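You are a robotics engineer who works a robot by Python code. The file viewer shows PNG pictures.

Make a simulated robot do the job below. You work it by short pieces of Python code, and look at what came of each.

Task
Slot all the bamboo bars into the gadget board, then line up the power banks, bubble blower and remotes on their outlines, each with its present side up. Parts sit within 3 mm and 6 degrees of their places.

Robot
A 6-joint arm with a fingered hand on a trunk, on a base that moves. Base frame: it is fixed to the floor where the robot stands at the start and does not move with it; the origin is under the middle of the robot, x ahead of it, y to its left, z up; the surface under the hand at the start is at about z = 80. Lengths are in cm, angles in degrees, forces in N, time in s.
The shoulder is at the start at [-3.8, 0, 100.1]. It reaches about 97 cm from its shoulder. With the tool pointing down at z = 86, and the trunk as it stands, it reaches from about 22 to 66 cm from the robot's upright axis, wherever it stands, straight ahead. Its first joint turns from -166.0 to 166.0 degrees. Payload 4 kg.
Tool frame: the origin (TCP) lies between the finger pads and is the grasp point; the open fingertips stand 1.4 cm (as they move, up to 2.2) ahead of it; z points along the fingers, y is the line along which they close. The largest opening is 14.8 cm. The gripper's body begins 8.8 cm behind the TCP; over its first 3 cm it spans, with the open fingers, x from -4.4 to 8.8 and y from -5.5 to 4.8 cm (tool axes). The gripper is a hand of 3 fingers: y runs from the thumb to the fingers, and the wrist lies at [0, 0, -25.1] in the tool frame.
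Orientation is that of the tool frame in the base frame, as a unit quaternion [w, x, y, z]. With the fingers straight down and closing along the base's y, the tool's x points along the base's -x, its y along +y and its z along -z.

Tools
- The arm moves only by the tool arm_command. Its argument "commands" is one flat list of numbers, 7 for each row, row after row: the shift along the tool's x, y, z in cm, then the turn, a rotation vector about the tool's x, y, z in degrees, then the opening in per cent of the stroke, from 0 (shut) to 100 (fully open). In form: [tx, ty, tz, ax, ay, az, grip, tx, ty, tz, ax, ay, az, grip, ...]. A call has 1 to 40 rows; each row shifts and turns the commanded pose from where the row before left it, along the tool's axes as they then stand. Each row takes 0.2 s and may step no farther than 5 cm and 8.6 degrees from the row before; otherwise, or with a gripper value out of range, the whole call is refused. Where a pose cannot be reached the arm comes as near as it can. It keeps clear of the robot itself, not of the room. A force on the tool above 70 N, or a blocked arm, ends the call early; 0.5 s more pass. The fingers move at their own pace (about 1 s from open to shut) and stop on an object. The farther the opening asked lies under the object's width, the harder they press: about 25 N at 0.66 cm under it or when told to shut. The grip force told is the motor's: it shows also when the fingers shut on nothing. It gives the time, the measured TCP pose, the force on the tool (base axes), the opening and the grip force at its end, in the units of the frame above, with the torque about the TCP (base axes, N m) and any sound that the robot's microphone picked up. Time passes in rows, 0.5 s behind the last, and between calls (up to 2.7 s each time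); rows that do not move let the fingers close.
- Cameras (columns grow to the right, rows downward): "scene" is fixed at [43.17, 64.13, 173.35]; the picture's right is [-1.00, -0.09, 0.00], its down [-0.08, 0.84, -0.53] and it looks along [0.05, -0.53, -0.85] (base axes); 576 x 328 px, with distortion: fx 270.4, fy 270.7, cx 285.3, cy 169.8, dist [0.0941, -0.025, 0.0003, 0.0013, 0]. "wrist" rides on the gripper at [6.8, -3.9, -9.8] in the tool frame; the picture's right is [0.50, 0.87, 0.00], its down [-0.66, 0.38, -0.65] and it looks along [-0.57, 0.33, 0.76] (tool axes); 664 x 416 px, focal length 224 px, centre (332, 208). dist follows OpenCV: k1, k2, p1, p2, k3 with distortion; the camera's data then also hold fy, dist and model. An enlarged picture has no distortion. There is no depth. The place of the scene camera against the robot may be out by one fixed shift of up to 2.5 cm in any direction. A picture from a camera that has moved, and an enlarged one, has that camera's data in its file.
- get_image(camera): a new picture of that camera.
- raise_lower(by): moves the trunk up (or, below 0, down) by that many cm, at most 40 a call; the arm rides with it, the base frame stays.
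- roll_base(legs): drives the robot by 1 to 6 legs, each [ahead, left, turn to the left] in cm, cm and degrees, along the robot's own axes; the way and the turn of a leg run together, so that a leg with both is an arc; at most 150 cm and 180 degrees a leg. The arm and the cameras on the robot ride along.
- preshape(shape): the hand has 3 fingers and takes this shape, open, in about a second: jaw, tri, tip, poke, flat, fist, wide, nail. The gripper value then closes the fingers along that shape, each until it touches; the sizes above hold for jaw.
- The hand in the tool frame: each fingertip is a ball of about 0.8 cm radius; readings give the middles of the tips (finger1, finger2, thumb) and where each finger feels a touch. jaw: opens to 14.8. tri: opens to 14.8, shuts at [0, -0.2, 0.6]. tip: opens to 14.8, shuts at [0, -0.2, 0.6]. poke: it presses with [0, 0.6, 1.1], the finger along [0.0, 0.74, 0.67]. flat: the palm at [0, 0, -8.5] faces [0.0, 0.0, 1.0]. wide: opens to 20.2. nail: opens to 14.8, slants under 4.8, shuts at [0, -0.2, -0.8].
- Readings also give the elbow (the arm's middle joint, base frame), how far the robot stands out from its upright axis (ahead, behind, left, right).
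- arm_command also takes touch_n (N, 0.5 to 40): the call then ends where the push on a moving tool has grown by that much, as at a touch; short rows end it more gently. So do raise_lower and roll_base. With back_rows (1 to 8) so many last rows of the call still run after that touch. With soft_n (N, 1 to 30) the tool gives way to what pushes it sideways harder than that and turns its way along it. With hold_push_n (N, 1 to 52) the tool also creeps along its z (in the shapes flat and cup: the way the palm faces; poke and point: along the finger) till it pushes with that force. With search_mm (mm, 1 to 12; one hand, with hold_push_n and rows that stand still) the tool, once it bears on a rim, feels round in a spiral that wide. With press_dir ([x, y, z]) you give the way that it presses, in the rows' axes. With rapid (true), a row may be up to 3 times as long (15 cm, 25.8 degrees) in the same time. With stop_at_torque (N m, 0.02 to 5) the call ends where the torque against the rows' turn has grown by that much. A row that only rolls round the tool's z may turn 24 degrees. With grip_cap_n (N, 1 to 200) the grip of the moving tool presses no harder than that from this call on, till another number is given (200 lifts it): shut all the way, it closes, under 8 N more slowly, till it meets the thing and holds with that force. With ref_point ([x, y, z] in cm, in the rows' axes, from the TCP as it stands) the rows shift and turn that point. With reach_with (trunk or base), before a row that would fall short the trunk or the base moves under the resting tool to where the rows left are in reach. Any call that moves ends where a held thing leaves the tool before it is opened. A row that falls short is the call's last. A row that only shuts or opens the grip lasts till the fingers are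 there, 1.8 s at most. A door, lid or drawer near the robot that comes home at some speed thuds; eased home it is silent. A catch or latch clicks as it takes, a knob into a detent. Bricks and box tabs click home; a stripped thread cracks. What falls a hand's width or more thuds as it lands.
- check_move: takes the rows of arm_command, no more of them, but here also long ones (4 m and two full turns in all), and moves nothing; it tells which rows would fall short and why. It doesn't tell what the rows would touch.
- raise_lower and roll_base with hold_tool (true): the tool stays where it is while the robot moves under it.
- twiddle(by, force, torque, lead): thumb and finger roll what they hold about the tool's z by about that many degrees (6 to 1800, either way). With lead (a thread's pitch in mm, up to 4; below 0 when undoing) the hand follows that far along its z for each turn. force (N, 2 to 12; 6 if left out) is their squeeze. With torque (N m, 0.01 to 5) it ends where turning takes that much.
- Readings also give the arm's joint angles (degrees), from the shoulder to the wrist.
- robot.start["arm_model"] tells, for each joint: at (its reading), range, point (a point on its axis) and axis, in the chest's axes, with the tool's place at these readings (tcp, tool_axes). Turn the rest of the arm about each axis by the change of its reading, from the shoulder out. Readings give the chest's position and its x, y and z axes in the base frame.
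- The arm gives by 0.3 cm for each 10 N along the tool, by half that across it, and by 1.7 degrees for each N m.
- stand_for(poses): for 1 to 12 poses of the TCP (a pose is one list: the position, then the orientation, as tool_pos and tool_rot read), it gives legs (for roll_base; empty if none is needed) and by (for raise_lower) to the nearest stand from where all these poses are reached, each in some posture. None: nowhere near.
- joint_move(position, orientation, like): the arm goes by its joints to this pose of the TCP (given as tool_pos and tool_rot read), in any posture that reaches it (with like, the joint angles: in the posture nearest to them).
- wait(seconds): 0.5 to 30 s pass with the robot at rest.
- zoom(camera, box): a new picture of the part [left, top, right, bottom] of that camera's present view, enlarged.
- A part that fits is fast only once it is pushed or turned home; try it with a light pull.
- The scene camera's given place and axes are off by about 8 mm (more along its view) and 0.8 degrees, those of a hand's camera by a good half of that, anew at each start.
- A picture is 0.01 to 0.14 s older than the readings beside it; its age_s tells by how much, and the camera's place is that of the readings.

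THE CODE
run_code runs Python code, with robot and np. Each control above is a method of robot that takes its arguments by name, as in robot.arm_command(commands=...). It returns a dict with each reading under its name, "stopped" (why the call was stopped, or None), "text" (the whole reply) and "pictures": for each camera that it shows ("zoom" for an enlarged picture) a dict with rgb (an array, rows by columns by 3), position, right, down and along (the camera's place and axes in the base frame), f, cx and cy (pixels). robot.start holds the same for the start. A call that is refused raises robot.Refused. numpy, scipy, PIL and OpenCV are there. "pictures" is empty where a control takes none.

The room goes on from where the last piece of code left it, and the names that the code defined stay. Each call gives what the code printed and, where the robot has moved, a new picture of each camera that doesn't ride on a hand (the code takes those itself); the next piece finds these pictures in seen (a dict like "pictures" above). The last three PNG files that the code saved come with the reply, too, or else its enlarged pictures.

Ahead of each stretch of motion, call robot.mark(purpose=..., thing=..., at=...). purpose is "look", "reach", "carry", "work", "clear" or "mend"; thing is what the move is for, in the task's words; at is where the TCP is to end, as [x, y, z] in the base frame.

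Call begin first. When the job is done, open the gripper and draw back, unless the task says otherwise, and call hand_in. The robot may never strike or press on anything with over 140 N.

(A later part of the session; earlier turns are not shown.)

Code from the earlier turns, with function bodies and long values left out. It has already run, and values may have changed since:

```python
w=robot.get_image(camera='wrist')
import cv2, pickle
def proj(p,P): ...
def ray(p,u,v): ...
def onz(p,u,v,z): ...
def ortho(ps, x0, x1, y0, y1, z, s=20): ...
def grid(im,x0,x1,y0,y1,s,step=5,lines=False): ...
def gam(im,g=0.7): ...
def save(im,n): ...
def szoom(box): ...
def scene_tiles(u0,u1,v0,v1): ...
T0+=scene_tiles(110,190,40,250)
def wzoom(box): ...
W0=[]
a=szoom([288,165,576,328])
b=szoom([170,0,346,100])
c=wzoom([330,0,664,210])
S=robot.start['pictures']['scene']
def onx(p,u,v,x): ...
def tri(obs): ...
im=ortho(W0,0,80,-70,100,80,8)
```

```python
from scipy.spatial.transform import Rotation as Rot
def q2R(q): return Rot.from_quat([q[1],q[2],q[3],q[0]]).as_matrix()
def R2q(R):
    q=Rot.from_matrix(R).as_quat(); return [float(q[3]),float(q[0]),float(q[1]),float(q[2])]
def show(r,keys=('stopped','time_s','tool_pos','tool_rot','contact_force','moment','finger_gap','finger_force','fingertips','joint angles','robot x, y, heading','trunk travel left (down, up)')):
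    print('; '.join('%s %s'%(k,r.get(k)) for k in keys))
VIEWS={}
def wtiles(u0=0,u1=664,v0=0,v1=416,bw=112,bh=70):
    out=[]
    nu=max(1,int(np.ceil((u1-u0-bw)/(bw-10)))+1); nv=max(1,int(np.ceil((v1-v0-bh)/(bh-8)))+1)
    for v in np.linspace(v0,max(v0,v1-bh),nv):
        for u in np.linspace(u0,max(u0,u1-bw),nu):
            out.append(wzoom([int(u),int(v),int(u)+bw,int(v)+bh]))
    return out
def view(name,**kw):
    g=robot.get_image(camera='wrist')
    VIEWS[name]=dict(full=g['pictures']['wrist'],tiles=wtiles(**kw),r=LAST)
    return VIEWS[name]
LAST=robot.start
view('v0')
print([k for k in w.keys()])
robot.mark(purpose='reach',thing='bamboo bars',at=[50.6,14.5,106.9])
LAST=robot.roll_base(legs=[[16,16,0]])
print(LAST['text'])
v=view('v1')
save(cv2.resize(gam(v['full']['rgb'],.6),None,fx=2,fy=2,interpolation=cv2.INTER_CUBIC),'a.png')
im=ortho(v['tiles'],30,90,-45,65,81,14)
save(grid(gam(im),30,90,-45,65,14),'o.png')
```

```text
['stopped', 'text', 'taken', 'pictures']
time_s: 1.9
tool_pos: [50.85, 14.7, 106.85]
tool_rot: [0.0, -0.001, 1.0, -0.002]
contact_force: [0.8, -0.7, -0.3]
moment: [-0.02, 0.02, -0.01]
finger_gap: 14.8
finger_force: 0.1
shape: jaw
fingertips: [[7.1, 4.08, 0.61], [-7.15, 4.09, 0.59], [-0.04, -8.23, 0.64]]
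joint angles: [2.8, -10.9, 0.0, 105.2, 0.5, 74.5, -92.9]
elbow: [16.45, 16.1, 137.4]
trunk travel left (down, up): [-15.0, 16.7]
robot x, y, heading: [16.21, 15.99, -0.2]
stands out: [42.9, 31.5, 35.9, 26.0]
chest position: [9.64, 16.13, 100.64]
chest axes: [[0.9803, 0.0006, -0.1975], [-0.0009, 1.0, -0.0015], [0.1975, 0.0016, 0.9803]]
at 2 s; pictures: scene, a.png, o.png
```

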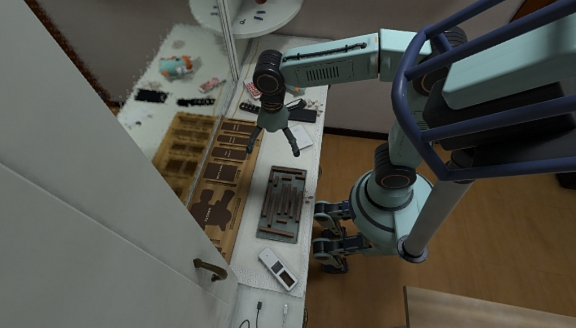

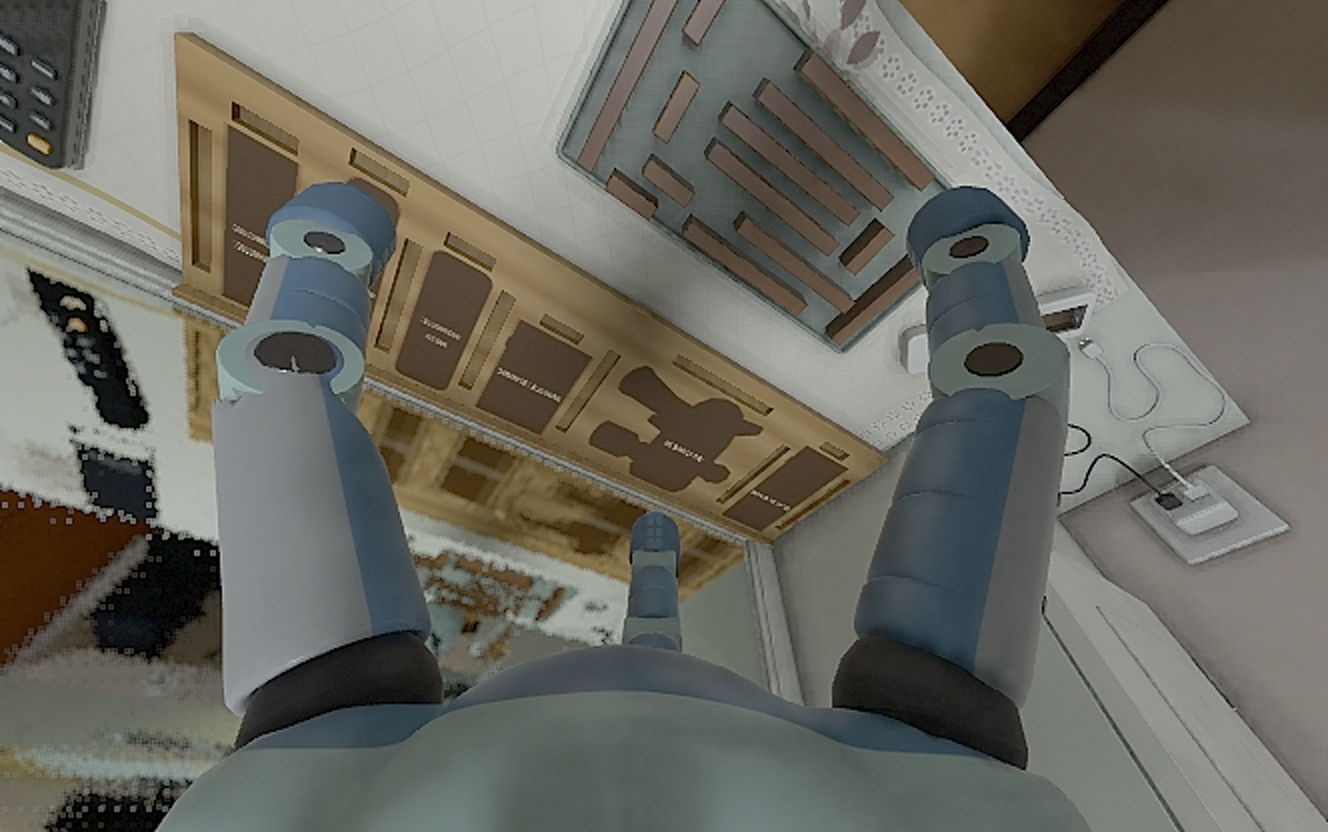

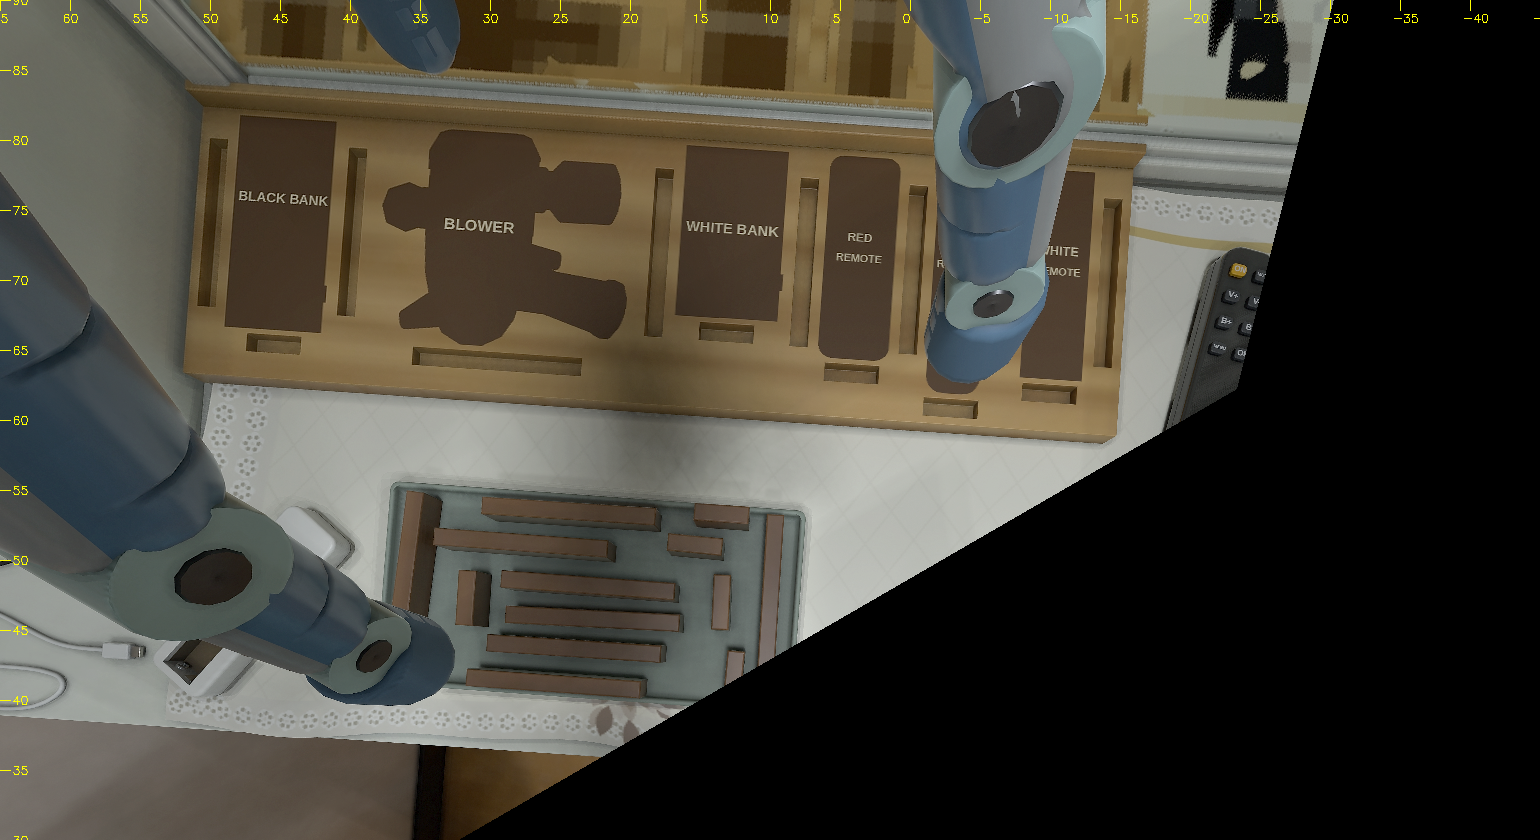

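```python
from scipy.optimize import least_squares
VIEWS['s0']=dict(full=S,tiles=T0,r=robot.start)
def camR(p):
    M=np.stack([p['right'],p['down'],p['along']],1); U,_,Vt=np.linalg.svd(M); return U@Vt
# nominal mount
ph=np.radians(40.85); 
al=np.array([-np.sin(ph)*np.cos(np.pi/6),np.sin(ph)*.5,np.cos(ph)]); ri=np.array([.5,np.sqrt(3)/2,0]); dn=np.cross(al,ri)
Rm=np.stack([ri,dn,al],1)
for n in('v0','v1'):
    p=VIEWS[n]['full']; r=VIEWS[n]['r']; Rt=camR(p)@Rm.T
    print(n,Rt.T@(p['position']-np.array(r['tool_pos'])),np.round(R2q(Rt),4),r['tool_rot'])
CAL=dict(w=np.zeros(6),s=np.array([-.7,3,0,0,0,0.]),pv={})
def corr_pose(name,p,cal=None):
    cal=cal or CAL
    R=camR(p); C=np.array(p['position'],float)
    if name.startswith('s'):
        d=cal['s']; return C+d[:3], Rot.from_rotvec(np.radians(d[3:])).as_matrix()@R
    d=cal['w']; C=C+R@d[:3]; R=R@Rot.from_rotvec(np.radians(d[3:])).as_matrix()
    e=cal['pv'].get(name)
    if e is not None: C=C+e[:3]; R=Rot.from_rotvec(np.radians(e[3:])).as_matrix()@R
    return C,R
def cp(name,p):
    C,R=corr_pose(name,p); q=dict(p); q.update(position=C,right=R[:,0],down=R[:,1],along=R[:,2]); return q
def ct(name): return [cp(name,p) for p in VIEWS[name]['tiles']]
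def sel(ts,P,m=0):
    out=[]
    for p in ts:
        uv,z=proj(p,np.array(P,float)); h,w=p['rgb'].shape[:2]
        if (z>0).all() and uv[:,0].max()>-m and uv[:,0].min()<w+m and uv[:,1].max()>-m and uv[:,1].min()<h+m: out.append(p)
    return out
def patch(ts,X,h=1.5,s=30):
    x,y,z=X; t=sel(ts,[[x+a,y+b,z] for a in(-h,h) for b in(-h,h)])
    if not t: return None
    return ortho(t,x-h,x+h,y-h,y+h,z,s)
def hp(im,s1=1.2,s2=10):
    g=np.log(im.astype(np.float32).mean(2)+8); return cv2.GaussianBlur(g,(0,0),s1)-cv2.GaussianBlur(g,(0,0),s2)
def match(tsA,XA,tsB,XB,h=1.2,srch=1.0,s=30):
    A=patch(tsA,XA,h+.5,s); B=patch(tsB,XB,h+srch+.5,s)
    if A is None or B is None: return None,0
    m=int(.5*s); A=hp(A)[m:-m,m:-m]; B=hp(B)[m:-m,m:-m]
    c=cv2.matchTemplate(B,A,cv2.TM_CCOEFF_NORMED); i,j=np.unravel_index(np.argmax(c),c.shape)
    if i in(0,c.shape[0]-1) or j in(0,c.shape[1]-1): return None,0
    di=.5*(c[i-1,j]-c[i+1,j])/(c[i-1,j]-2*c[i,j]+c[i+1,j]); dj=.5*(c[i,j-1]-c[i,j+1])/(c[i,j-1]-2*c[i,j]+c[i,j+1])
    n=(c.shape[0]-1)/2
    return np.array([XB[0]-(i+di-n)/s,XB[1]-(j+dj-n)/s,XB[2]]),float(c[i,j])
def px(c,r): return [90-r/14,65-c/14]
FB=[px(*q) for q in [(258,197),(305,200),(460,225),(498,227),(705,230),(758,232),(860,238),(845,258),(870,259),(1062,252),(1060,272),(470,343),(405,320),(392,207),(440,137),(530,142),(612,170),(612,218),(612,330),(555,258),(515,312),(430,295),(425,228),(548,250),(826,352),(880,354),(836,163),(893,165),(789,153),(687,147),(678,312),(777,319),(240,117),(335,123),(226,326),(321,331),(1021,376),(1081,380),(1092,175)]]
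FC=[px(*q) for q in [(615,720),(225,400),(240,490),(500,715),(560,718),(1150,208),(1210,213),(200,705),(265,710)]]
pts=[('b',f+[81.]) for f in FB]+[('c',f+[80.]) for f in FC]
tv={n:ct(n) for n in VIEWS}
for k,X in pts:
    o=[]
    for n in('v0','s0'):
        Y,sc=match(tv['v1'],X,tv[n],X,srch=1.5); o.append((None if Y is None else (Y-X)[:2].round(2),round(sc,2)))
    print(k,np.round(X,1),o)
```

```text
v0 [ 6.82360382 -3.8561165  -9.76203854] [-5.e-04 -6.e-04  1.e+00 -2.e-04] [0.001, 0.0, 1.0, -0.001]
v1 [ 6.87372983 -3.84578711 -9.71393637] [-1.4e-03 -7.0e-04  1.0e+00 -8.0e-04] [0.0, -0.001, 1.0, -0.002]
b [75.9 46.6 81. ] [(array([-0.22, -0.35]), 0.92), (array([ 1.08, -1.31]), 0.19)]
b [75.7 43.2 81. ] [(array([-0.21, -0.34]), 0.96), (array([1.18, 0.9 ]), 0.22)]
b [73.9 32.1 81. ] [(array([-0.19, -0.32]), 0.96), (array([0.26, 0.12]), 0.96)]
b [73.8 29.4 81. ] [(array([-0.18, -0.32]), 0.96), (array([0.28, 0.09]), 0.96)]
b [73.6 14.6 81. ] [(array([-0.15, -0.29]), 0.97), (array([ 0.4 , -0.13]), 0.96)]
b [73.4 10.9 81. ] [(array([-0.15, -0.28]), 0.96), (array([ 0.41, -0.17]), 0.96)]
b [73.   3.6 81. ] [(array([-0.13, -0.26]), 0.97), (array([ 0.47, -0.25]), 0.94)]
b [71.6  4.6 81. ] [(array([-0.13, -0.26]), 0.98), (array([ 0.44, -0.25]), 0.95)]
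b [71.5  2.9 81. ] [(array([-0.12, -0.26]), 0.97), (array([ 0.44, -0.26]), 0.93)]
b [ 72.  -10.9  81. ] [(array([-0.1 , -0.23]), 0.88), (array([ 0.57, -0.45]), 0.83)]
b [ 70.6 -10.7  81. ] [(array([-0.1 , -0.22]), 0.82), (array([ 0.55, -0.45]), 0.79)]
b [65.5 31.4 81. ] [(array([-0.16, -0.33]), 0.83), (array([0.18, 0.03]), 0.82)]
b [67.1 36.1 81. ] [(array([-0.17, -0.34]), 0.99), (array([0.15, 0.1 ]), 0.99)]
b [75.2 37.  81. ] [(array([-0.2 , -0.34]), 0.99), (array([-1.29, -0.93]), 0.23)]
b [80.2 33.6 81. ] [(array([-0.2 , -0.34]), 0.96), (array([-1.17, -1.23]), 0.39)]
b [79.9 27.1 81. ] [(array([0.73, 0.3 ]), 0.49), (array([0.39, 0.11]), 0.96)]
b [77.9 21.3 81. ] [(array([-0.8 , -0.48]), 0.24), (array([0.41, 0.02]), 0.99)]
b [74.4 21.3 81. ] [(array([1.06, 0.51]), 0.22), (array([0.35, 0.01]), 0.99)]
b [66.4 21.3 81. ] [(array([-0.14, -0.3 ]), 0.99), (array([ 0.24, -0.06]), 0.99)]
b [71.6 25.4 81. ] [(array([-0.17, -0.31]), 0.99), (array([0.26, 0.02]), 0.99)]
b [67.7 28.2 81. ] [(array([-0.16, -0.31]), 0.99), (array([0.21, 0.01]), 0.99)]
b [68.9 34.3 81. ] [(array([-0.18, -0.34]), 0.99), (array([0.16, 0.09]), 0.99)]
b [73.7 34.6 81. ] [(array([-0.19, -0.33]), 0.98), (array([0.24, 0.13]), 0.95)]
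b [72.1 25.9 81. ] [(array([-0.17, -0.31]), 0.99), (array([0.28, 0.03]), 0.99)]
b [64.9  6.  81. ] [(array([-0.11, -0.26]), 0.97), (array([ 0.36, -0.26]), 0.92)]
b [64.7  2.1 81. ] [(array([-0.1 , -0.25]), 0.97), (array([ 0.36, -0.29]), 0.92)]
b [78.4  5.3 81. ] [(array([-0.15, -0.27]), 0.96), (array([ 0.54, -0.21]), 0.96)]
b [78.2  1.2 81. ] [(array([-0.14, -0.26]), 0.97), (array([ 0.57, -0.24]), 0.94)]
b [79.1  8.6 81. ] [(array([-0.15, -0.28]), 0.95), (array([ 0.52, -0.16]), 0.86)]
b [79.5 15.9 81. ] [(array([-0.17, -0.3 ]), 0.97), (array([ 0.48, -0.08]), 0.85)]
b [67.7 16.6 81. ] [(array([-0.14, -0.29]), 0.95), (array([ 0.3 , -0.09]), 0.73)]
b [67.2  9.5 81. ] [(array([-0.12, -0.29]), 0.81), (array([ 0.34, -0.22]), 0.96)]
b [81.6 47.9 81. ] [(array([-0.24, -0.36]), 0.96), (array([1.24, 1.37]), 0.26)]
b [81.2 41.1 81. ] [(array([-0.22, -0.34]), 0.96), (array([-1.2 , -1.07]), 0.32)]
b [66.7 48.9 81. ] [(array([-0.19, -0.36]), 0.99), (array([1.19, 0.73]), 0.29)]
b [66.4 42.1 81. ] [(array([-0.18, -0.35]), 0.99), (array([0.09, 0.14]), 0.82)]
b [63.1 -7.9 81. ] [(array([-0.08, -0.22]), 0.88), (array([ 0.44, -0.44]), 0.84)]
b [ 62.9 -12.2  81. ] [(array([-0.07, -0.23]), 0.91), (array([ 0.46, -0.45]), 0.9)]
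b [ 77.5 -13.   81. ] [(array([-0.11, -0.23]), 0.93), (array([ 0.68, -0.46]), 0.91)]
c [38.6 21.1 80. ] [(array([-0.18, -0.43]), 0.93), (array([ 0.02, -0.02]), 0.9)]
c [61.4 48.9 80. ] [(array([-0.35, -0.54]), 0.64), (None, 0)]
c [55.  47.9 80. ] [(None, 0), (array([-0.  ,  0.65]), 0.39)]
c [38.9 29.3 80. ] [(array([-0.17, -0.44]), 0.93), (array([-0.03,  0.02]), 0.9)]
c [38.7 25.  80. ] [(array([-0.16, -0.43]), 0.91), (array([-0.  , -0.02]), 0.86)]
c [ 75.1 -17.1  80. ] [(array([-0.32,  0.93]), 0.44), (array([ 0.84, -0.69]), 0.78)]
c [ 74.8 -21.4  80. ] [(None, 0), (array([ 0.88, -0.55]), 0.96)]
c [39.6 50.7 80. ] [(None, 0), (array([-0.19,  0.26]), 0.42)]
c [39.3 46.1 80. ] [(None, 0), (array([-0.14,  0.17]), 0.96)]
at 2 s; pictures: none, as the robot has not moved
```

```python
def Dof(name,X):
    # unit ray in given (uncorrected) camera frame for a world point seen with current calibration
    C,R=corr_pose(name,VIEWS[name]['full']); d=R.T@(np.asarray(X)-C); return d[:2]/d[2]
OBS=[]  # (pointid, viewname, normalised xy)
PTS=[]  # [kind, X]
def add_pts(ref,pl,others,srch=1.0,thr=.85,h=1.2):
    tv={n:ct(n) for n in [ref]+list(others)}; cnt={n:0 for n in others}
    for k,X in pl:
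        o=[]
        for n in others:
            Y,sc=match(tv[ref],X,tv[n],X,srch=srch,h=h)
            if Y is not None and sc>thr: o.append((n,Dof(n,Y))); cnt[n]+=1
        if o:
            i=len(PTS); PTS.append([k,np.array(X,float)])
            for n,d in o+[(ref,Dof(ref,X))]: OBS.append((i,n,d))
    print(cnt)
add_pts('v1',pts,['v0','s0'],1.5)
ZK={'b':81.,'c':80.}
def BA(verbose=True):
    names=sorted({n for _,n,_ in OBS if not n.startswith('s')}); ks=sorted(ZK)
    alln=sorted({n for _,n,_ in OBS})
    oi=np.array([o[0] for o in OBS]); on=np.array([alln.index(o[1]) for o in OBS]); od=np.array([o[2] for o in OBS])
    ki=np.array([ks.index(p[0]) for p in PTS]); sig=np.array([.0004 if o[1].startswith('s') else .0006 for o in OBS])
    def unpack(x):
        cal=dict(w=x[:6],s=x[6:12],pv={n:x[12+6*i:18+6*i] for i,n in enumerate(names)}); return cal,x[12+6*len(names):]
    def geo(x):
        cal,z=unpack(x); P=[corr_pose(n,VIEWS[n]['full'],cal) for n in alln]
        C=np.array([p[0] for p in P])[on]; R=np.array([p[1] for p in P])[on]
        d=np.einsum('nij,nj->ni',R,np.c_[od,np.ones(len(od))]); zz=z[ki[oi]]
        t=(zz-C[:,2])/d[:,2]; X=C+d*t[:,None]
        wgt=(1/(sig*t*np.linalg.norm(d,axis=1)/np.abs(d[:,2])+.005))
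        M=np.stack([np.bincount(oi,wgt**2*X[:,k],len(PTS))/np.maximum(np.bincount(oi,wgt**2,len(PTS)),1e-9) for k in range(3)],1)
        return X,M,wgt
    def f(x):
        cal,z=unpack(x); X,M,wgt=geo(x); e=((X-M[oi])[:,:2]*wgt[:,None]).ravel()
        e=np.sign(e)*np.sqrt(2*4*(np.sqrt(1+e*e/4)-1))
        pr=[cal['w'][:3]/.3,cal['w'][3:]/.3,cal['s'][:3]/2,cal['s'][3:]/.6]+[np.r_[v[:3]/.035,v[3:]/.08] for v in cal['pv'].values()]
        return np.concatenate([e]+pr+[g(cal,dict(zip(ks,z))) for g in EXTRA])
    x0=np.concatenate([CAL['w'],CAL['s']]+[CAL['pv'].get(n,np.zeros(6)) for n in names]+[[ZK[k] for k in ks]])
    s=least_squares(f,x0); cal,z=unpack(s.x); CAL.update(cal); ZK.update(dict(zip(ks,z)))
    X,M,wgt=geo(s.x)
    for i in range(len(PTS)): PTS[i][1]=M[i]
    sd=np.sqrt(np.diag(np.linalg.inv(s.jac.T@s.jac)))
    if verbose:
        print('w',cal['w'].round(3),'sd',sd[:6].round(3)); print('s',cal['s'].round(3)); print({k:round(v,3) for k,v in ZK.items()},sd[-len(ks):].round(3))
        e=np.linalg.norm((X-M[oi])[:,:2],axis=1)
        for j,n in enumerate(alln): print(n,(on==j).sum(),'med',np.median(e[on==j]).round(3),'max',e[on==j].max().round(3),cal['pv'].get(n,np.zeros(0)).round(3))
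EXTRA=[]
BA()
a=wzoom([295,245,365,330]); b=wzoom([350,205,460,280]); c=wzoom([110,80,230,200])
p=a; Rt=camR(p)@Rm.T
im=gam(a['rgb'],.6).copy()
X=np.array(LAST['tool_pos'])+Rt@np.array(LAST['fingertips'][1]); uv,z=proj(a,X); cv2.circle(im,tuple(int(t) for t in uv),int(.8*a['f']/z),(255,0,0),1)
save(cv2.resize(im,None,fx=2,fy=2,interpolation=cv2.INTER_CUBIC),'a.png')
save(cv2.resize(gam(b['rgb'],.6),None,fx=2,fy=2,interpolation=cv2.INTER_CUBIC),'b.png')
f=szoom([235,110,305,165]); save(cv2.resize(gam(f['rgb'],.6),None,fx=2,fy=2,interpolation=cv2.INTER_CUBIC),'c.png')
```

```text
{'v0': 36, 's0': 31}
w [-0.061 -0.027 -0.014 -0.241  0.113 -0.232] sd [0.297 0.297 0.297 0.111 0.134 0.142]
s [-0.208  3.005  0.299  0.275  0.2   -0.124]
{'b': np.float64(80.717), 'c': np.float64(79.425)} [0.317 0.314]
s0 31 med 0.01 max 0.032 []
v0 36 med 0.006 max 0.025 [-0.004  0.007  0.004  0.014  0.027 -0.02 ]
v1 42 med 0.004 max 0.012 [ 0.004 -0.008 -0.004 -0.009 -0.044  0.038]
at 2 s; pictures: a.png, b.png, c.png
```

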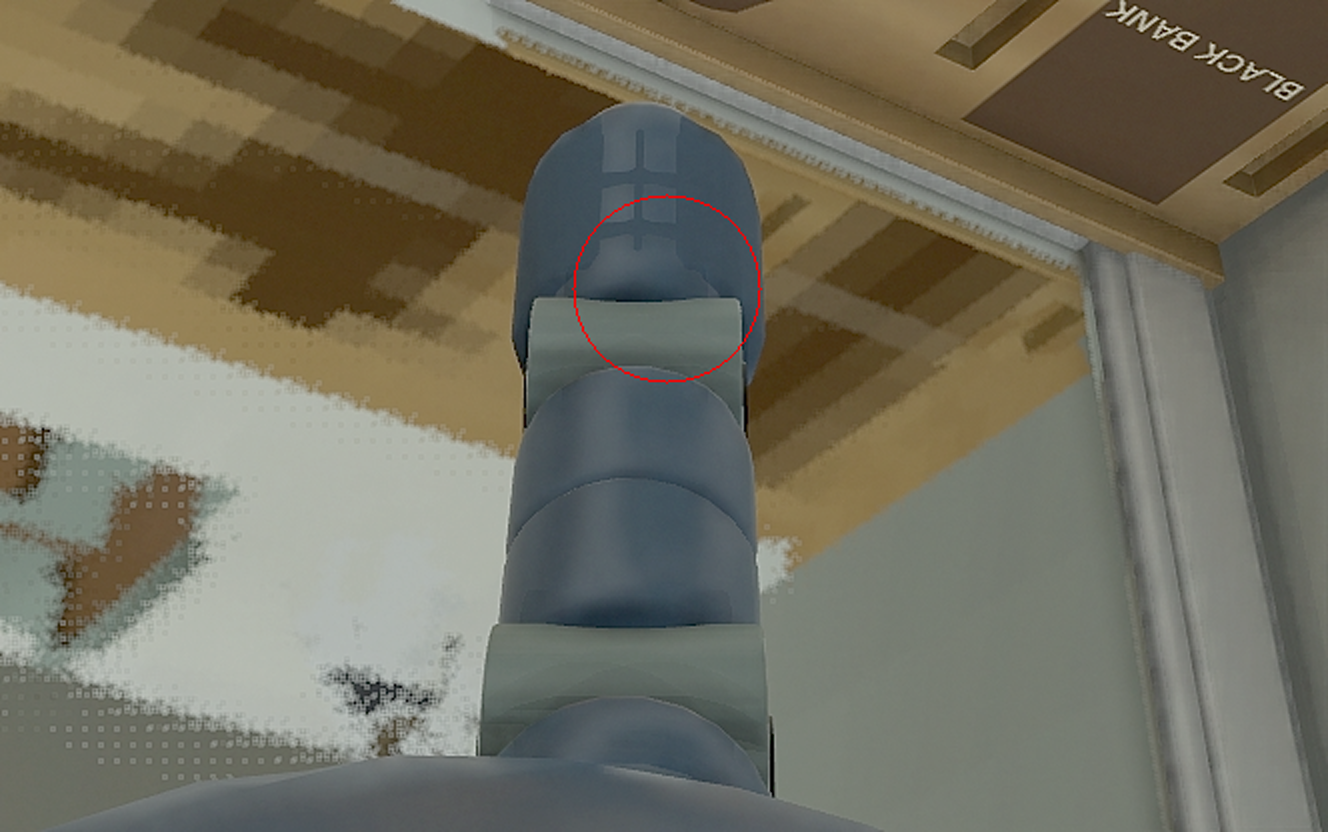

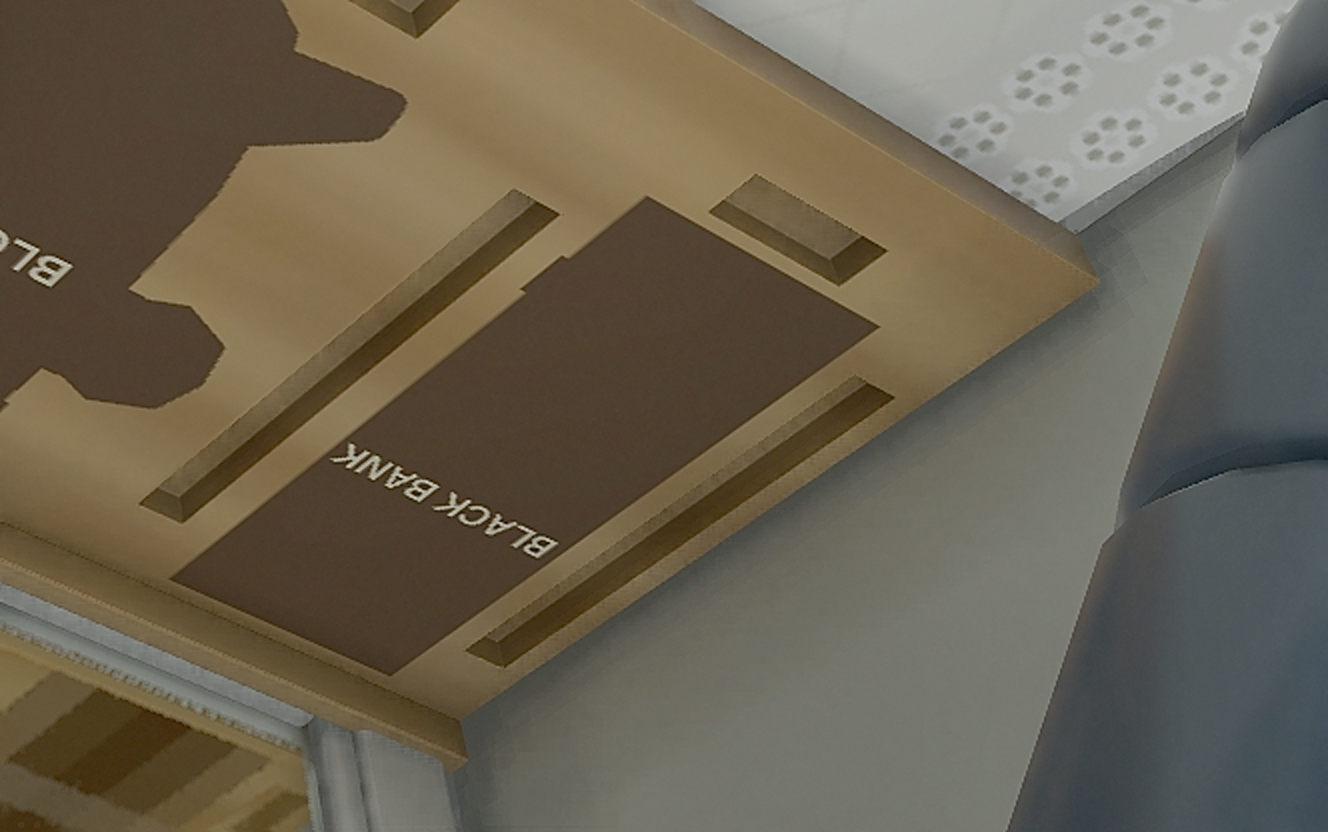

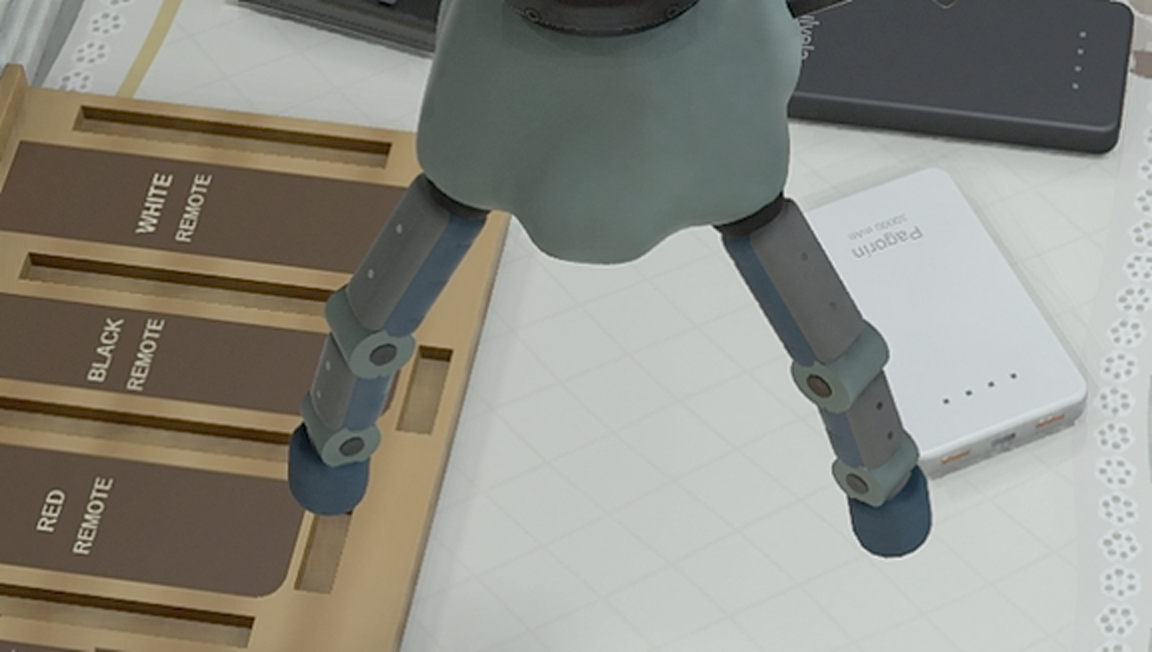

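```python
def O(n,x0,x1,y0,y1,z,s,g=.6,step=1):
    t=sel(ct(n),[[a,b,z] for a in np.linspace(x0,x1,4) for b in np.linspace(y0,y1,4)],50)
    return grid(gam(ortho(t,x0,x1,y0,y1,z,s),g),x0,x1,y0,y1,s,step)
zt=81.7
save(O('v1',38,57,7,39,zt,44),'a.png'); save(O('s0',38,57,7,39,zt,44),'b.png')
save(O('v1',58,84,-16,22,ZK['b'],36,step=2),'c.png')
```

```text
at 2 s; pictures: a.png, b.png, c.png
```

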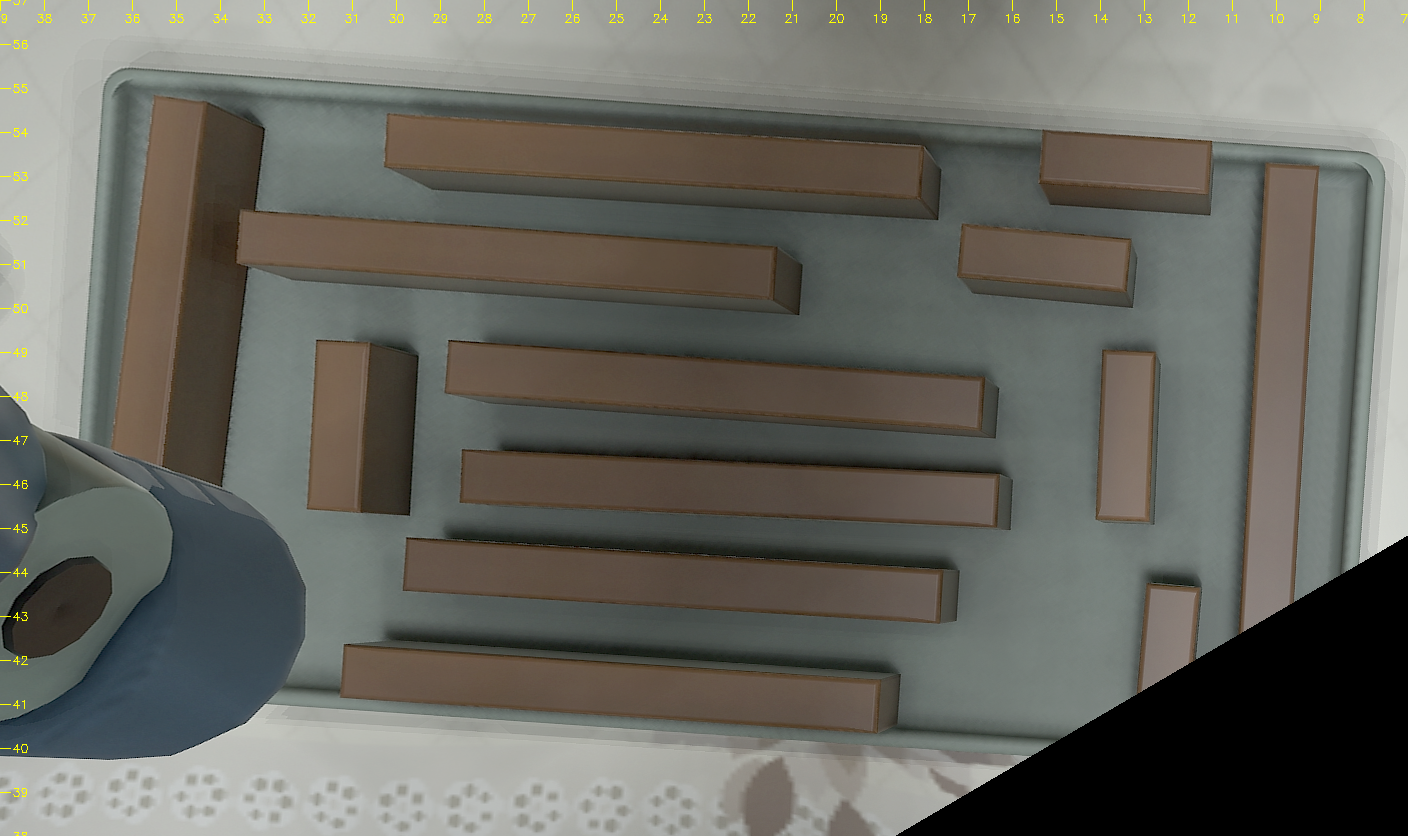

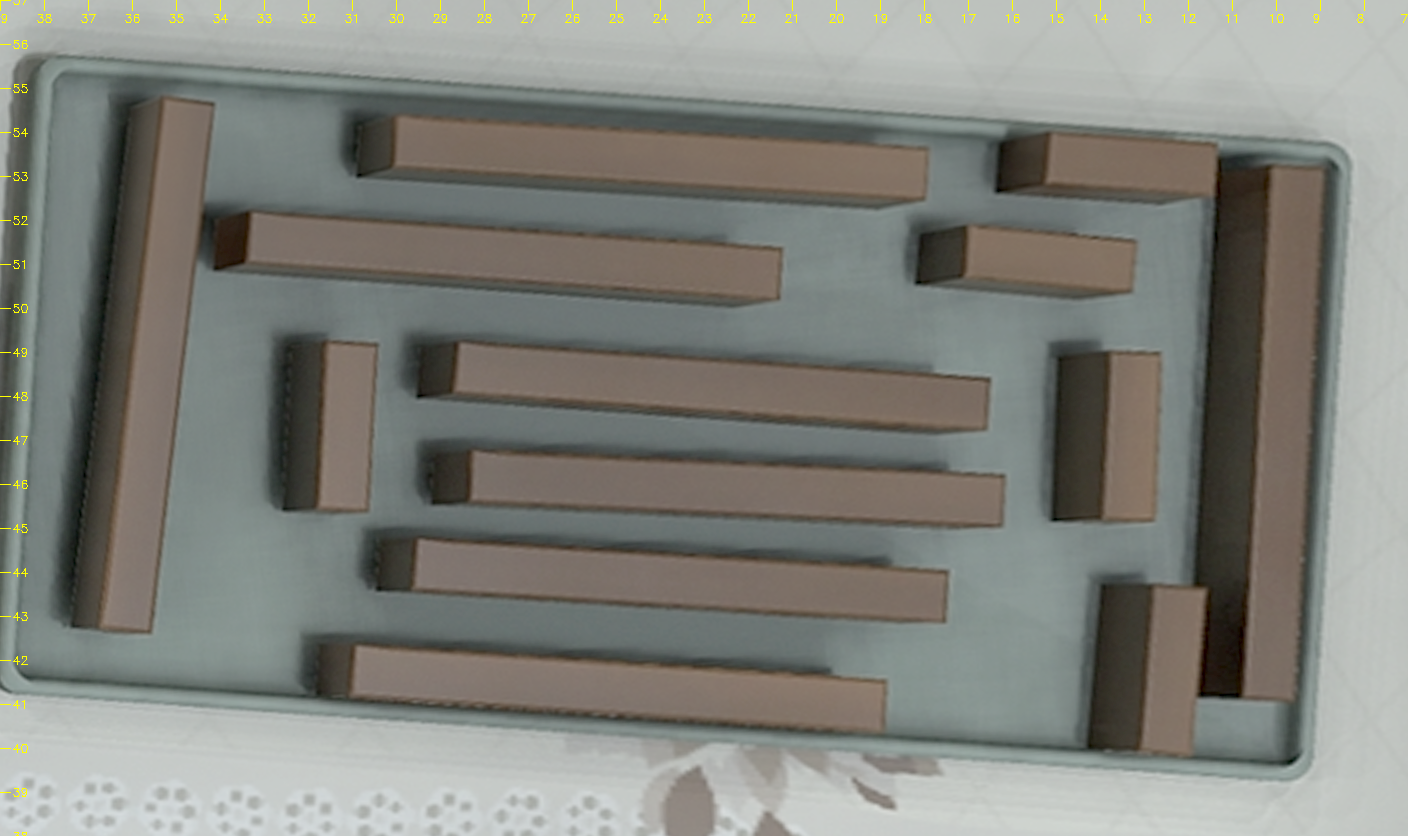

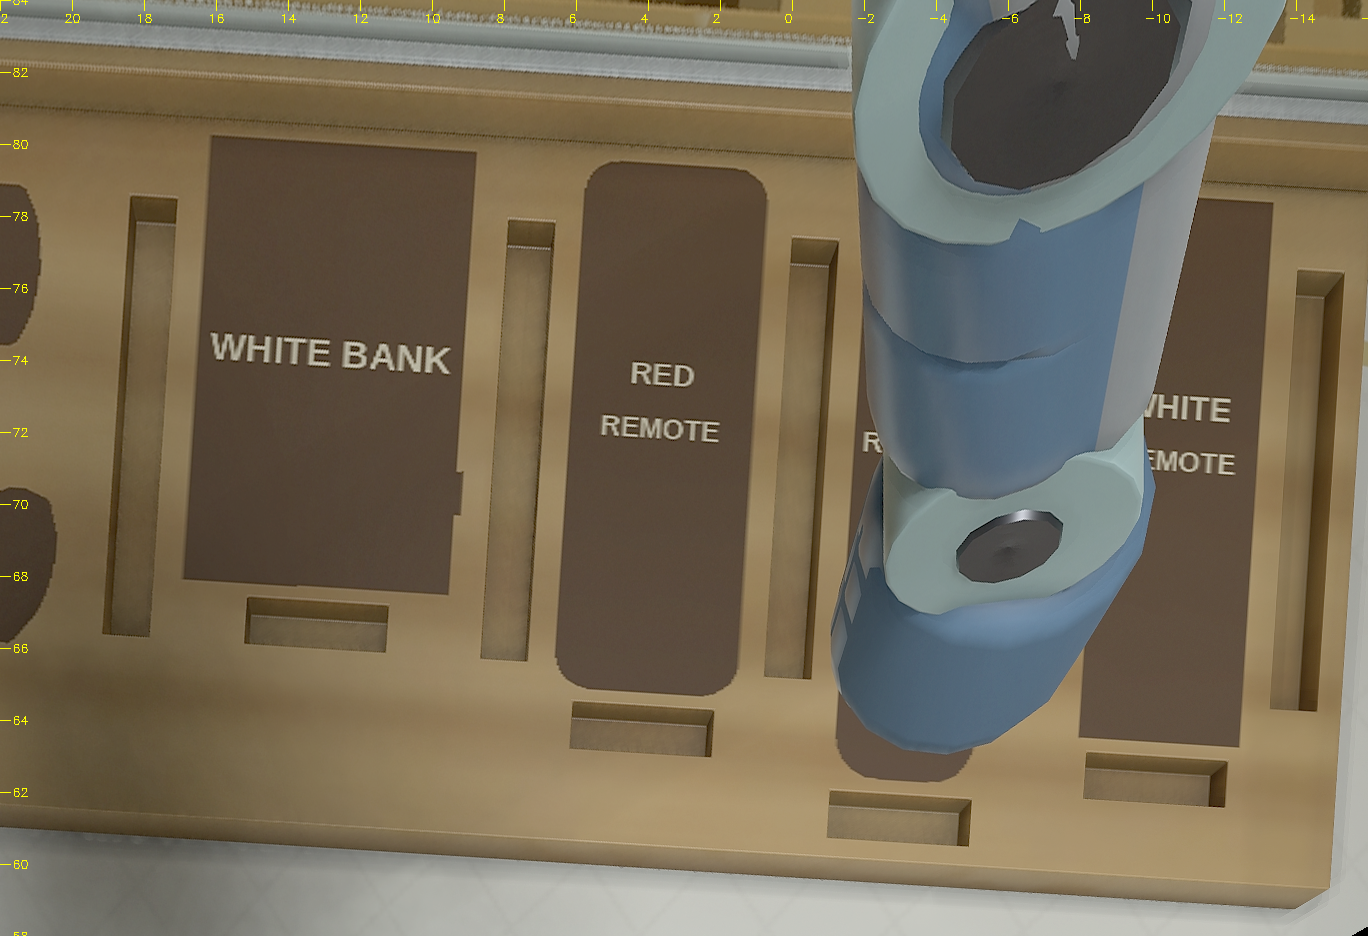

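```python
def sample(ts,P):
    sh=P.shape[:-1]; P=P.reshape(-1,3); out=np.zeros((len(P),3),np.float32); best=np.zeros(len(P))
    for p in ts:
        uv,zz=proj(p,P); h,w=p['rgb'].shape[:2]
        u=(uv[:,0]-.5).astype(np.float32); v=(uv[:,1]-.5).astype(np.float32)
        m=np.clip(np.minimum(np.minimum(u,w-1-u),np.minimum(v,h-1-v)),0,20)*(zz>0)
        k=np.nonzero(m>0)[0]
        if not len(k): continue
        from scipy.ndimage import map_coordinates
        val=np.stack([map_coordinates(p['rgb'][...,c],[v[k],u[k]],order=1,output=np.float32) for c in range(3)],1)
        out[k]+=val*m[k,None]; best[k]+=m[k]
    out/=np.maximum(best,1e-6)[:,None]
    return out.reshape(sh+(3,)),(best>0).reshape(sh)
from scipy.ndimage import gaussian_filter1d
def edge_pos(ts,A,B,n,win,nseg,sg=.02):
    # offsets along n of the strongest edge, in nseg pieces of the line A-B
    ds=.005; o=np.arange(-win-3*sg,win+3*sg+1e-9,ds); t=(np.arange(nseg*12)+.5)/(nseg*12)
    P=A[None,None]+(B-A)[None,None]*t[:,None,None]+n[None,None]*o[None,:,None]
    I,ok=sample(ts,P); I=np.log(I+8).reshape(nseg,12,len(o),3).mean(1); ok=ok.reshape(nseg,-1).all(1)
    G=np.linalg.norm(gaussian_filter1d(I,sg/ds,axis=1,order=1),axis=2)/ds; G[:,np.abs(o)>win]=0
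    j=G.argmax(1); return (np.arange(nseg)+.5)/nseg,o[j],G.max(1)*ok
def fit_rect(ts,r,z,win=.2,fix=None,it=2,sg=.02,edges='NSEW',full=False):
    r=np.array(r,float)
    ts=sel(ts,[[r[0]+a,r[1]+b,z] for a in(-r[3]/2,0,r[3]/2) for b in(-r[3]/2,0,r[3]/2)],30)
    for k in range(it):
        cx,cy,yaw,L,W=r; a=np.radians(yaw); e=np.array([np.cos(a),np.sin(a),0]); n=np.array([-np.sin(a),np.cos(a),0]); c=np.array([cx,cy,z])
        rows=[];rhs=[];wt=[];lab=[]
        for sgn,nm in((1,'W'),(-1,'E')):
            if nm not in edges: continue
            h=L/2-.15; t,o,g=edge_pos(ts,c+sgn*n*W/2-e*h,c+sgn*n*W/2+e*h,n,win,max(4,int(L*1.2)),sg)
            for ti,oi,gi in zip(t,o,g): rows.append([0,1,(2*ti-1)*h,0,sgn/2]); rhs.append(oi); wt.append(min(gi,1.5)); lab.append(nm)
        for sgn,nm in((1,'N'),(-1,'S')):
            if nm not in edges: continue
            h=W/2-.15; t,o,g=edge_pos(ts,c+sgn*e*L/2-n*h,c+sgn*e*L/2+n*h,e,win,max(3,int(W*1.2)),sg)
            for ti,oi,gi in zip(t,o,g): rows.append([1,0,-(2*ti-1)*h,sgn/2,0]); rhs.append(oi); wt.append(min(gi,1.5)); lab.append(nm)
        A=np.array(rows);b=np.array(rhs);w0=np.array(wt);w=w0.copy()
        reg=np.diag([1e-3,1e-3,1e-3,1e3 if fix else 1e-3,1e3 if fix else 1e-3])
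        for q in range(12):
            d=np.linalg.solve((A*w[:,None]).T@A+reg,(A*w[:,None]).T@b); res=A@d-b; w=w0/(1+(res/.02)**2)
        r=np.array([*(c+d[0]*e+d[1]*n)[:2],yaw+np.degrees(d[2]),L+d[3],W+d[4]]); win=max(.08,win/2)
    lab=np.array(lab); q={k:round(float(np.mean((np.abs(res)<.03)[lab==k]*(w0[lab==k]>.2))),1) for k in 'NSEW' if (lab==k).any()}
    return r,q
def rect_from(p1,p2,p3,p4):
    P=np.array([p1,p2,p3,p4]); c=P.mean(0); e=((P[1]-P[0])+(P[2]-P[3]))/2; n=((P[3]-P[0])+(P[2]-P[1]))/2
    return [c[0],c[1],np.degrees(np.arctan2(e[1],e[0])),np.linalg.norm(e),np.linalg.norm(n)]
def bp(c,r): return np.array([57-r/44,39-c/44+.1])
B0=dict(A=[(927,147),(397,116),(394,168),(924,200)],B=[(782,247),(250,211),(246,263),(779,300)],C=[(990,379),(458,342),(454,394),(987,431)],D=[(1004,475),(472,450),(469,502),(1002,527)],E=[(948,571),(416,539),(413,591),(945,622)],F=[(886,680),(354,645),(351,697),(883,732)],
 G=[(101,628),(163,98),(214,103),(151,633)],H=[(1243,697),(1272,166),(1324,169),(1294,700)],s1=[(317,509),(326,341),(378,343),(369,511)],s2=[(1103,519),(1110,351),(1161,353),(1156,521)],s3=[(1141,751),(1154,586),(1207,589),(1193,756)],s4=[(1217,143),(1050,132),(1047,184),(1214,196)],s5=[(1136,240),(968,226),(964,278),(1133,292)])
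zt=81.92
BARS={}
for k,v in B0.items():
    r0=rect_from(*[bp(*q) for q in v]); r,q=fit_rect(ct('s0'),r0,zt,.12,sg=.03); BARS[k]=r
    r1,q1=fit_rect(ct('v1'),r,zt,.12,sg=.03); r2,q2=fit_rect(ct('v0'),r,zt,.12,sg=.03)
    print(k,r.round(2),(r1-r).round(2),(r2-r).round(2))
def cpx(c,r): return [84-r/36,22-c/36]
S0=dict(L1=cpx(1307,490)+[-3.3,12.25,1.3],L2=[71.,-7.05,-3.3,12.25,1.3],L3=cpx(801,458)+[-3.3,12.25,1.3],L4=cpx(518,440)+[-3.3,12.25,1.3],L5=cpx(140,416)+[-3.3,12.25,1.3],L6=[74.05,40.1,-3.3,12.25,1.3],L7=[74.7,50.25,-3.3,12.25,1.3],L8=[64.7,29.7,86.7,12.25,1.3],
 S1=cpx(1155,780)+[86.7,3.95,1.3],S2=cpx(899,818)+[86.7,3.95,1.3],S3=cpx(641,729)+[86.7,3.95,1.3],S4=cpx(316,624)+[86.7,3.95,1.3],S5=[65.95,45.8,86.7,3.95,1.3])
for k,r0 in S0.items():
    print(k,[(lambda t:(t[0].round(2).tolist(),min(t[1].values())))(fit_rect(ct(n),r0,ZK['b'],.25)) for n in('v1','v0','s0')])
```

```text
A [53.39 24.06 86.57 12.1   1.08] [-0.01  0.03  0.05 -0.03  0.17] [-0.    0.    0.02  0.02  0.11]
B [51.16 27.39 86.03 12.14  1.06] [ 0.    0.02  0.04 -0.05  0.18] [ 0.01 -0.01  0.01  0.01  0.14]
C [48.2  22.68 85.88 12.11  1.08] [ 0.02  0.04  0.11 -0.04 -0.03] [0.03 0.   0.14 0.02 0.13]
D [45.81 22.34 87.38 12.11  1.22] [ 0.07  0.04 -0.05 -0.04 -0.02] [ 0.1   0.08  0.1   0.13 -0.03]
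E [43.74 23.62 86.5  12.09  1.2 ] [ 0.07  0.05  0.02 -0.02  0.03] [ 0.07  0.02 -0.08  0.03 -0.01]
F [41.27 25.02 86.16 12.12  1.31] [ 0.1   0.06  0.03 -0.05 -0.08] [ 0.09  0.03  0.06  0.01 -0.07]
G [48.66 35.48 -6.88 12.2   1.17] [-0.01  0.01  0.29 -0.04 -0.01] [-0.07  0.02  0.23  0.09  0.01]
H [47.14  9.97 -3.11 12.17  1.19] [-0.08 -0.03 -0.18 -0.04 -0.07] [ 0.03  0.01 -0.34 -0.1  -0.  ]
s1 [47.27 31.17 -2.89  3.91  1.17] [ 0.03  0.03 -0.86 -0.05  0.  ] [ 0.04  0.02 -0.85 -0.09  0.01]
s2 [47.06 13.38 -2.48  3.9   1.2 ] [ 0.04  0.06 -0.15 -0.18 -0.06] [ 0.12  0.01  0.73  0.03 -0.01]
s3 [41.73 12.45 -4.61  3.95  1.21] [ 0.02 -0.03 -0.65  0.01 -0.05] [ 0.05  0.04 -1.1  -0.08 -0.02]
s4 [53.37 13.38 86.16  3.85  1.34] [-0.09  0.01 -0.67 -0.   -0.16] [-0.12  0.01  0.02 -0.03 -0.14]
s5 [51.09 15.24 84.67  3.84  1.07] [ 0.01  0.04  0.36 -0.06 -0.02] [ 0.02  0.    0.34 -0.03  0.12]
L1 [([70.37, -14.31, -3.61, 12.22, 1.32], 1.0), ([70.34, -14.31, -3.61, 12.19, 1.32], 0.7), ([70.39, -14.29, -3.58, 12.2, 1.26], 0.7)]
L2 [([70.88, -6.98, -3.56, 12.73, 1.28], 0.2), ([70.81, -6.95, -3.62, 12.2, 1.31], 1.0), ([70.85, -6.92, -3.61, 12.22, 1.26], 1.0)]
L3 [([71.26, -0.26, -3.64, 12.23, 1.32], 1.0), ([71.24, -0.29, -3.63, 12.19, 1.32], 1.0), ([71.27, -0.23, -3.55, 12.21, 1.28], 0.7)]
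L4 [([71.76, 7.62, -3.68, 12.23, 1.32], 1.0), ([71.73, 7.58, -3.65, 12.19, 1.31], 1.0), ([71.77, 7.64, -3.59, 12.22, 1.28], 0.7)]
L5 [([72.43, 18.11, -3.7, 12.21, 1.32], 1.0), ([72.41, 18.08, -3.74, 12.17, 1.3], 0.6), ([72.45, 18.16, -3.67, 12.22, 1.31], 1.0)]
L6 [([73.84, 40.32, -3.72, 12.21, 1.3], 1.0), ([73.83, 40.3, -3.71, 12.18, 1.28], 1.0), ([73.98, 40.14, -3.95, 12.44, 0.86], 0.0)]
L7 [([74.49, 50.41, -3.74, 12.21, 1.32], 1.0), ([74.47, 50.44, -3.82, 12.19, 1.25], 1.0), ([74.85, 50.19, -3.79, 12.28, 1.52], 0.1)]
L8 [([64.5, 29.77, 86.34, 12.24, 1.32], 1.0), ([64.48, 29.75, 86.35, 12.22, 1.31], 1.0), ([64.51, 29.83, 86.33, 12.23, 1.32], 1.0)]
S1 [([62.34, -10.1, 86.39, 3.94, 1.3], 1.0), ([62.32, -10.11, 86.45, 3.94, 1.3], 1.0), ([62.33, -10.1, 86.5, 3.88, 1.28], 1.0)]
S2 [([61.26, -2.98, 86.4, 3.96, 1.32], 1.0), ([61.25, -2.99, 86.38, 3.94, 1.31], 1.0), ([61.25, -2.95, 86.47, 3.92, 1.3], 1.0)]
S3 [([63.74, 4.17, 86.36, 3.95, 1.32], 1.0), ([63.73, 4.15, 86.31, 3.94, 1.31], 1.0), ([63.73, 4.18, 86.34, 3.91, 1.31], 0.8)]
S4 [([66.64, 13.21, 86.31, 3.95, 1.31], 1.0), ([66.63, 13.19, 86.28, 3.93, 1.3], 1.0), ([66.65, 13.21, 86.33, 3.9, 1.3], 1.0)]
S5 [([65.88, 45.9, 86.36, 3.93, 1.67], 1.0), ([66.16, 45.87, 86.26, 3.89, 1.13], 0.7), ([65.72, 45.85, 86.2, 3.66, 1.29], 0.0)]
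at 2 s; pictures: none, as the robot has not moved
```

```python
save(O('v1',54,86,42,58,ZK['b'],30),'a.png')
g=szoom([235,45,305,110]); gs=cp('s0',g)
im=cv2.resize(gam(g['rgb'],.55),None,fx=2,fy=2,interpolation=cv2.INTER_CUBIC)
Pw=np.array(LAST['tool_pos'])+[0,0,25.1]
for dy in range(-8,9,1):
    uv,_=proj(gs,Pw+[0,dy,0]); cv2.circle(im,tuple(int(2*t) for t in uv),2,(255,0,0) if dy%2==0 else (255,255,0),-1)
    if dy%2==0: cv2.putText(im,str(dy),tuple(int(2*t) for t in uv+[4,2]),0,.45,(255,255,0),1)
for zz,rr in((8.8,4.8),(12,4.8),(15,4),(17,4)):
    th=np.linspace(0,2*np.pi,60); uv,_=proj(gs,np.array(LAST['tool_pos'])+np.c_[rr*np.cos(th),rr*np.sin(th),zz+0*th]); cv2.polylines(im,[(2*uv).astype(np.int32)],True,(0,255,0),1)
save(im,'b.png')
save(O('v1',54,66,46,56,ZK['c'],70),'c.png')
```

```text
at 2 s; pictures: a.png, b.png, c.png
```

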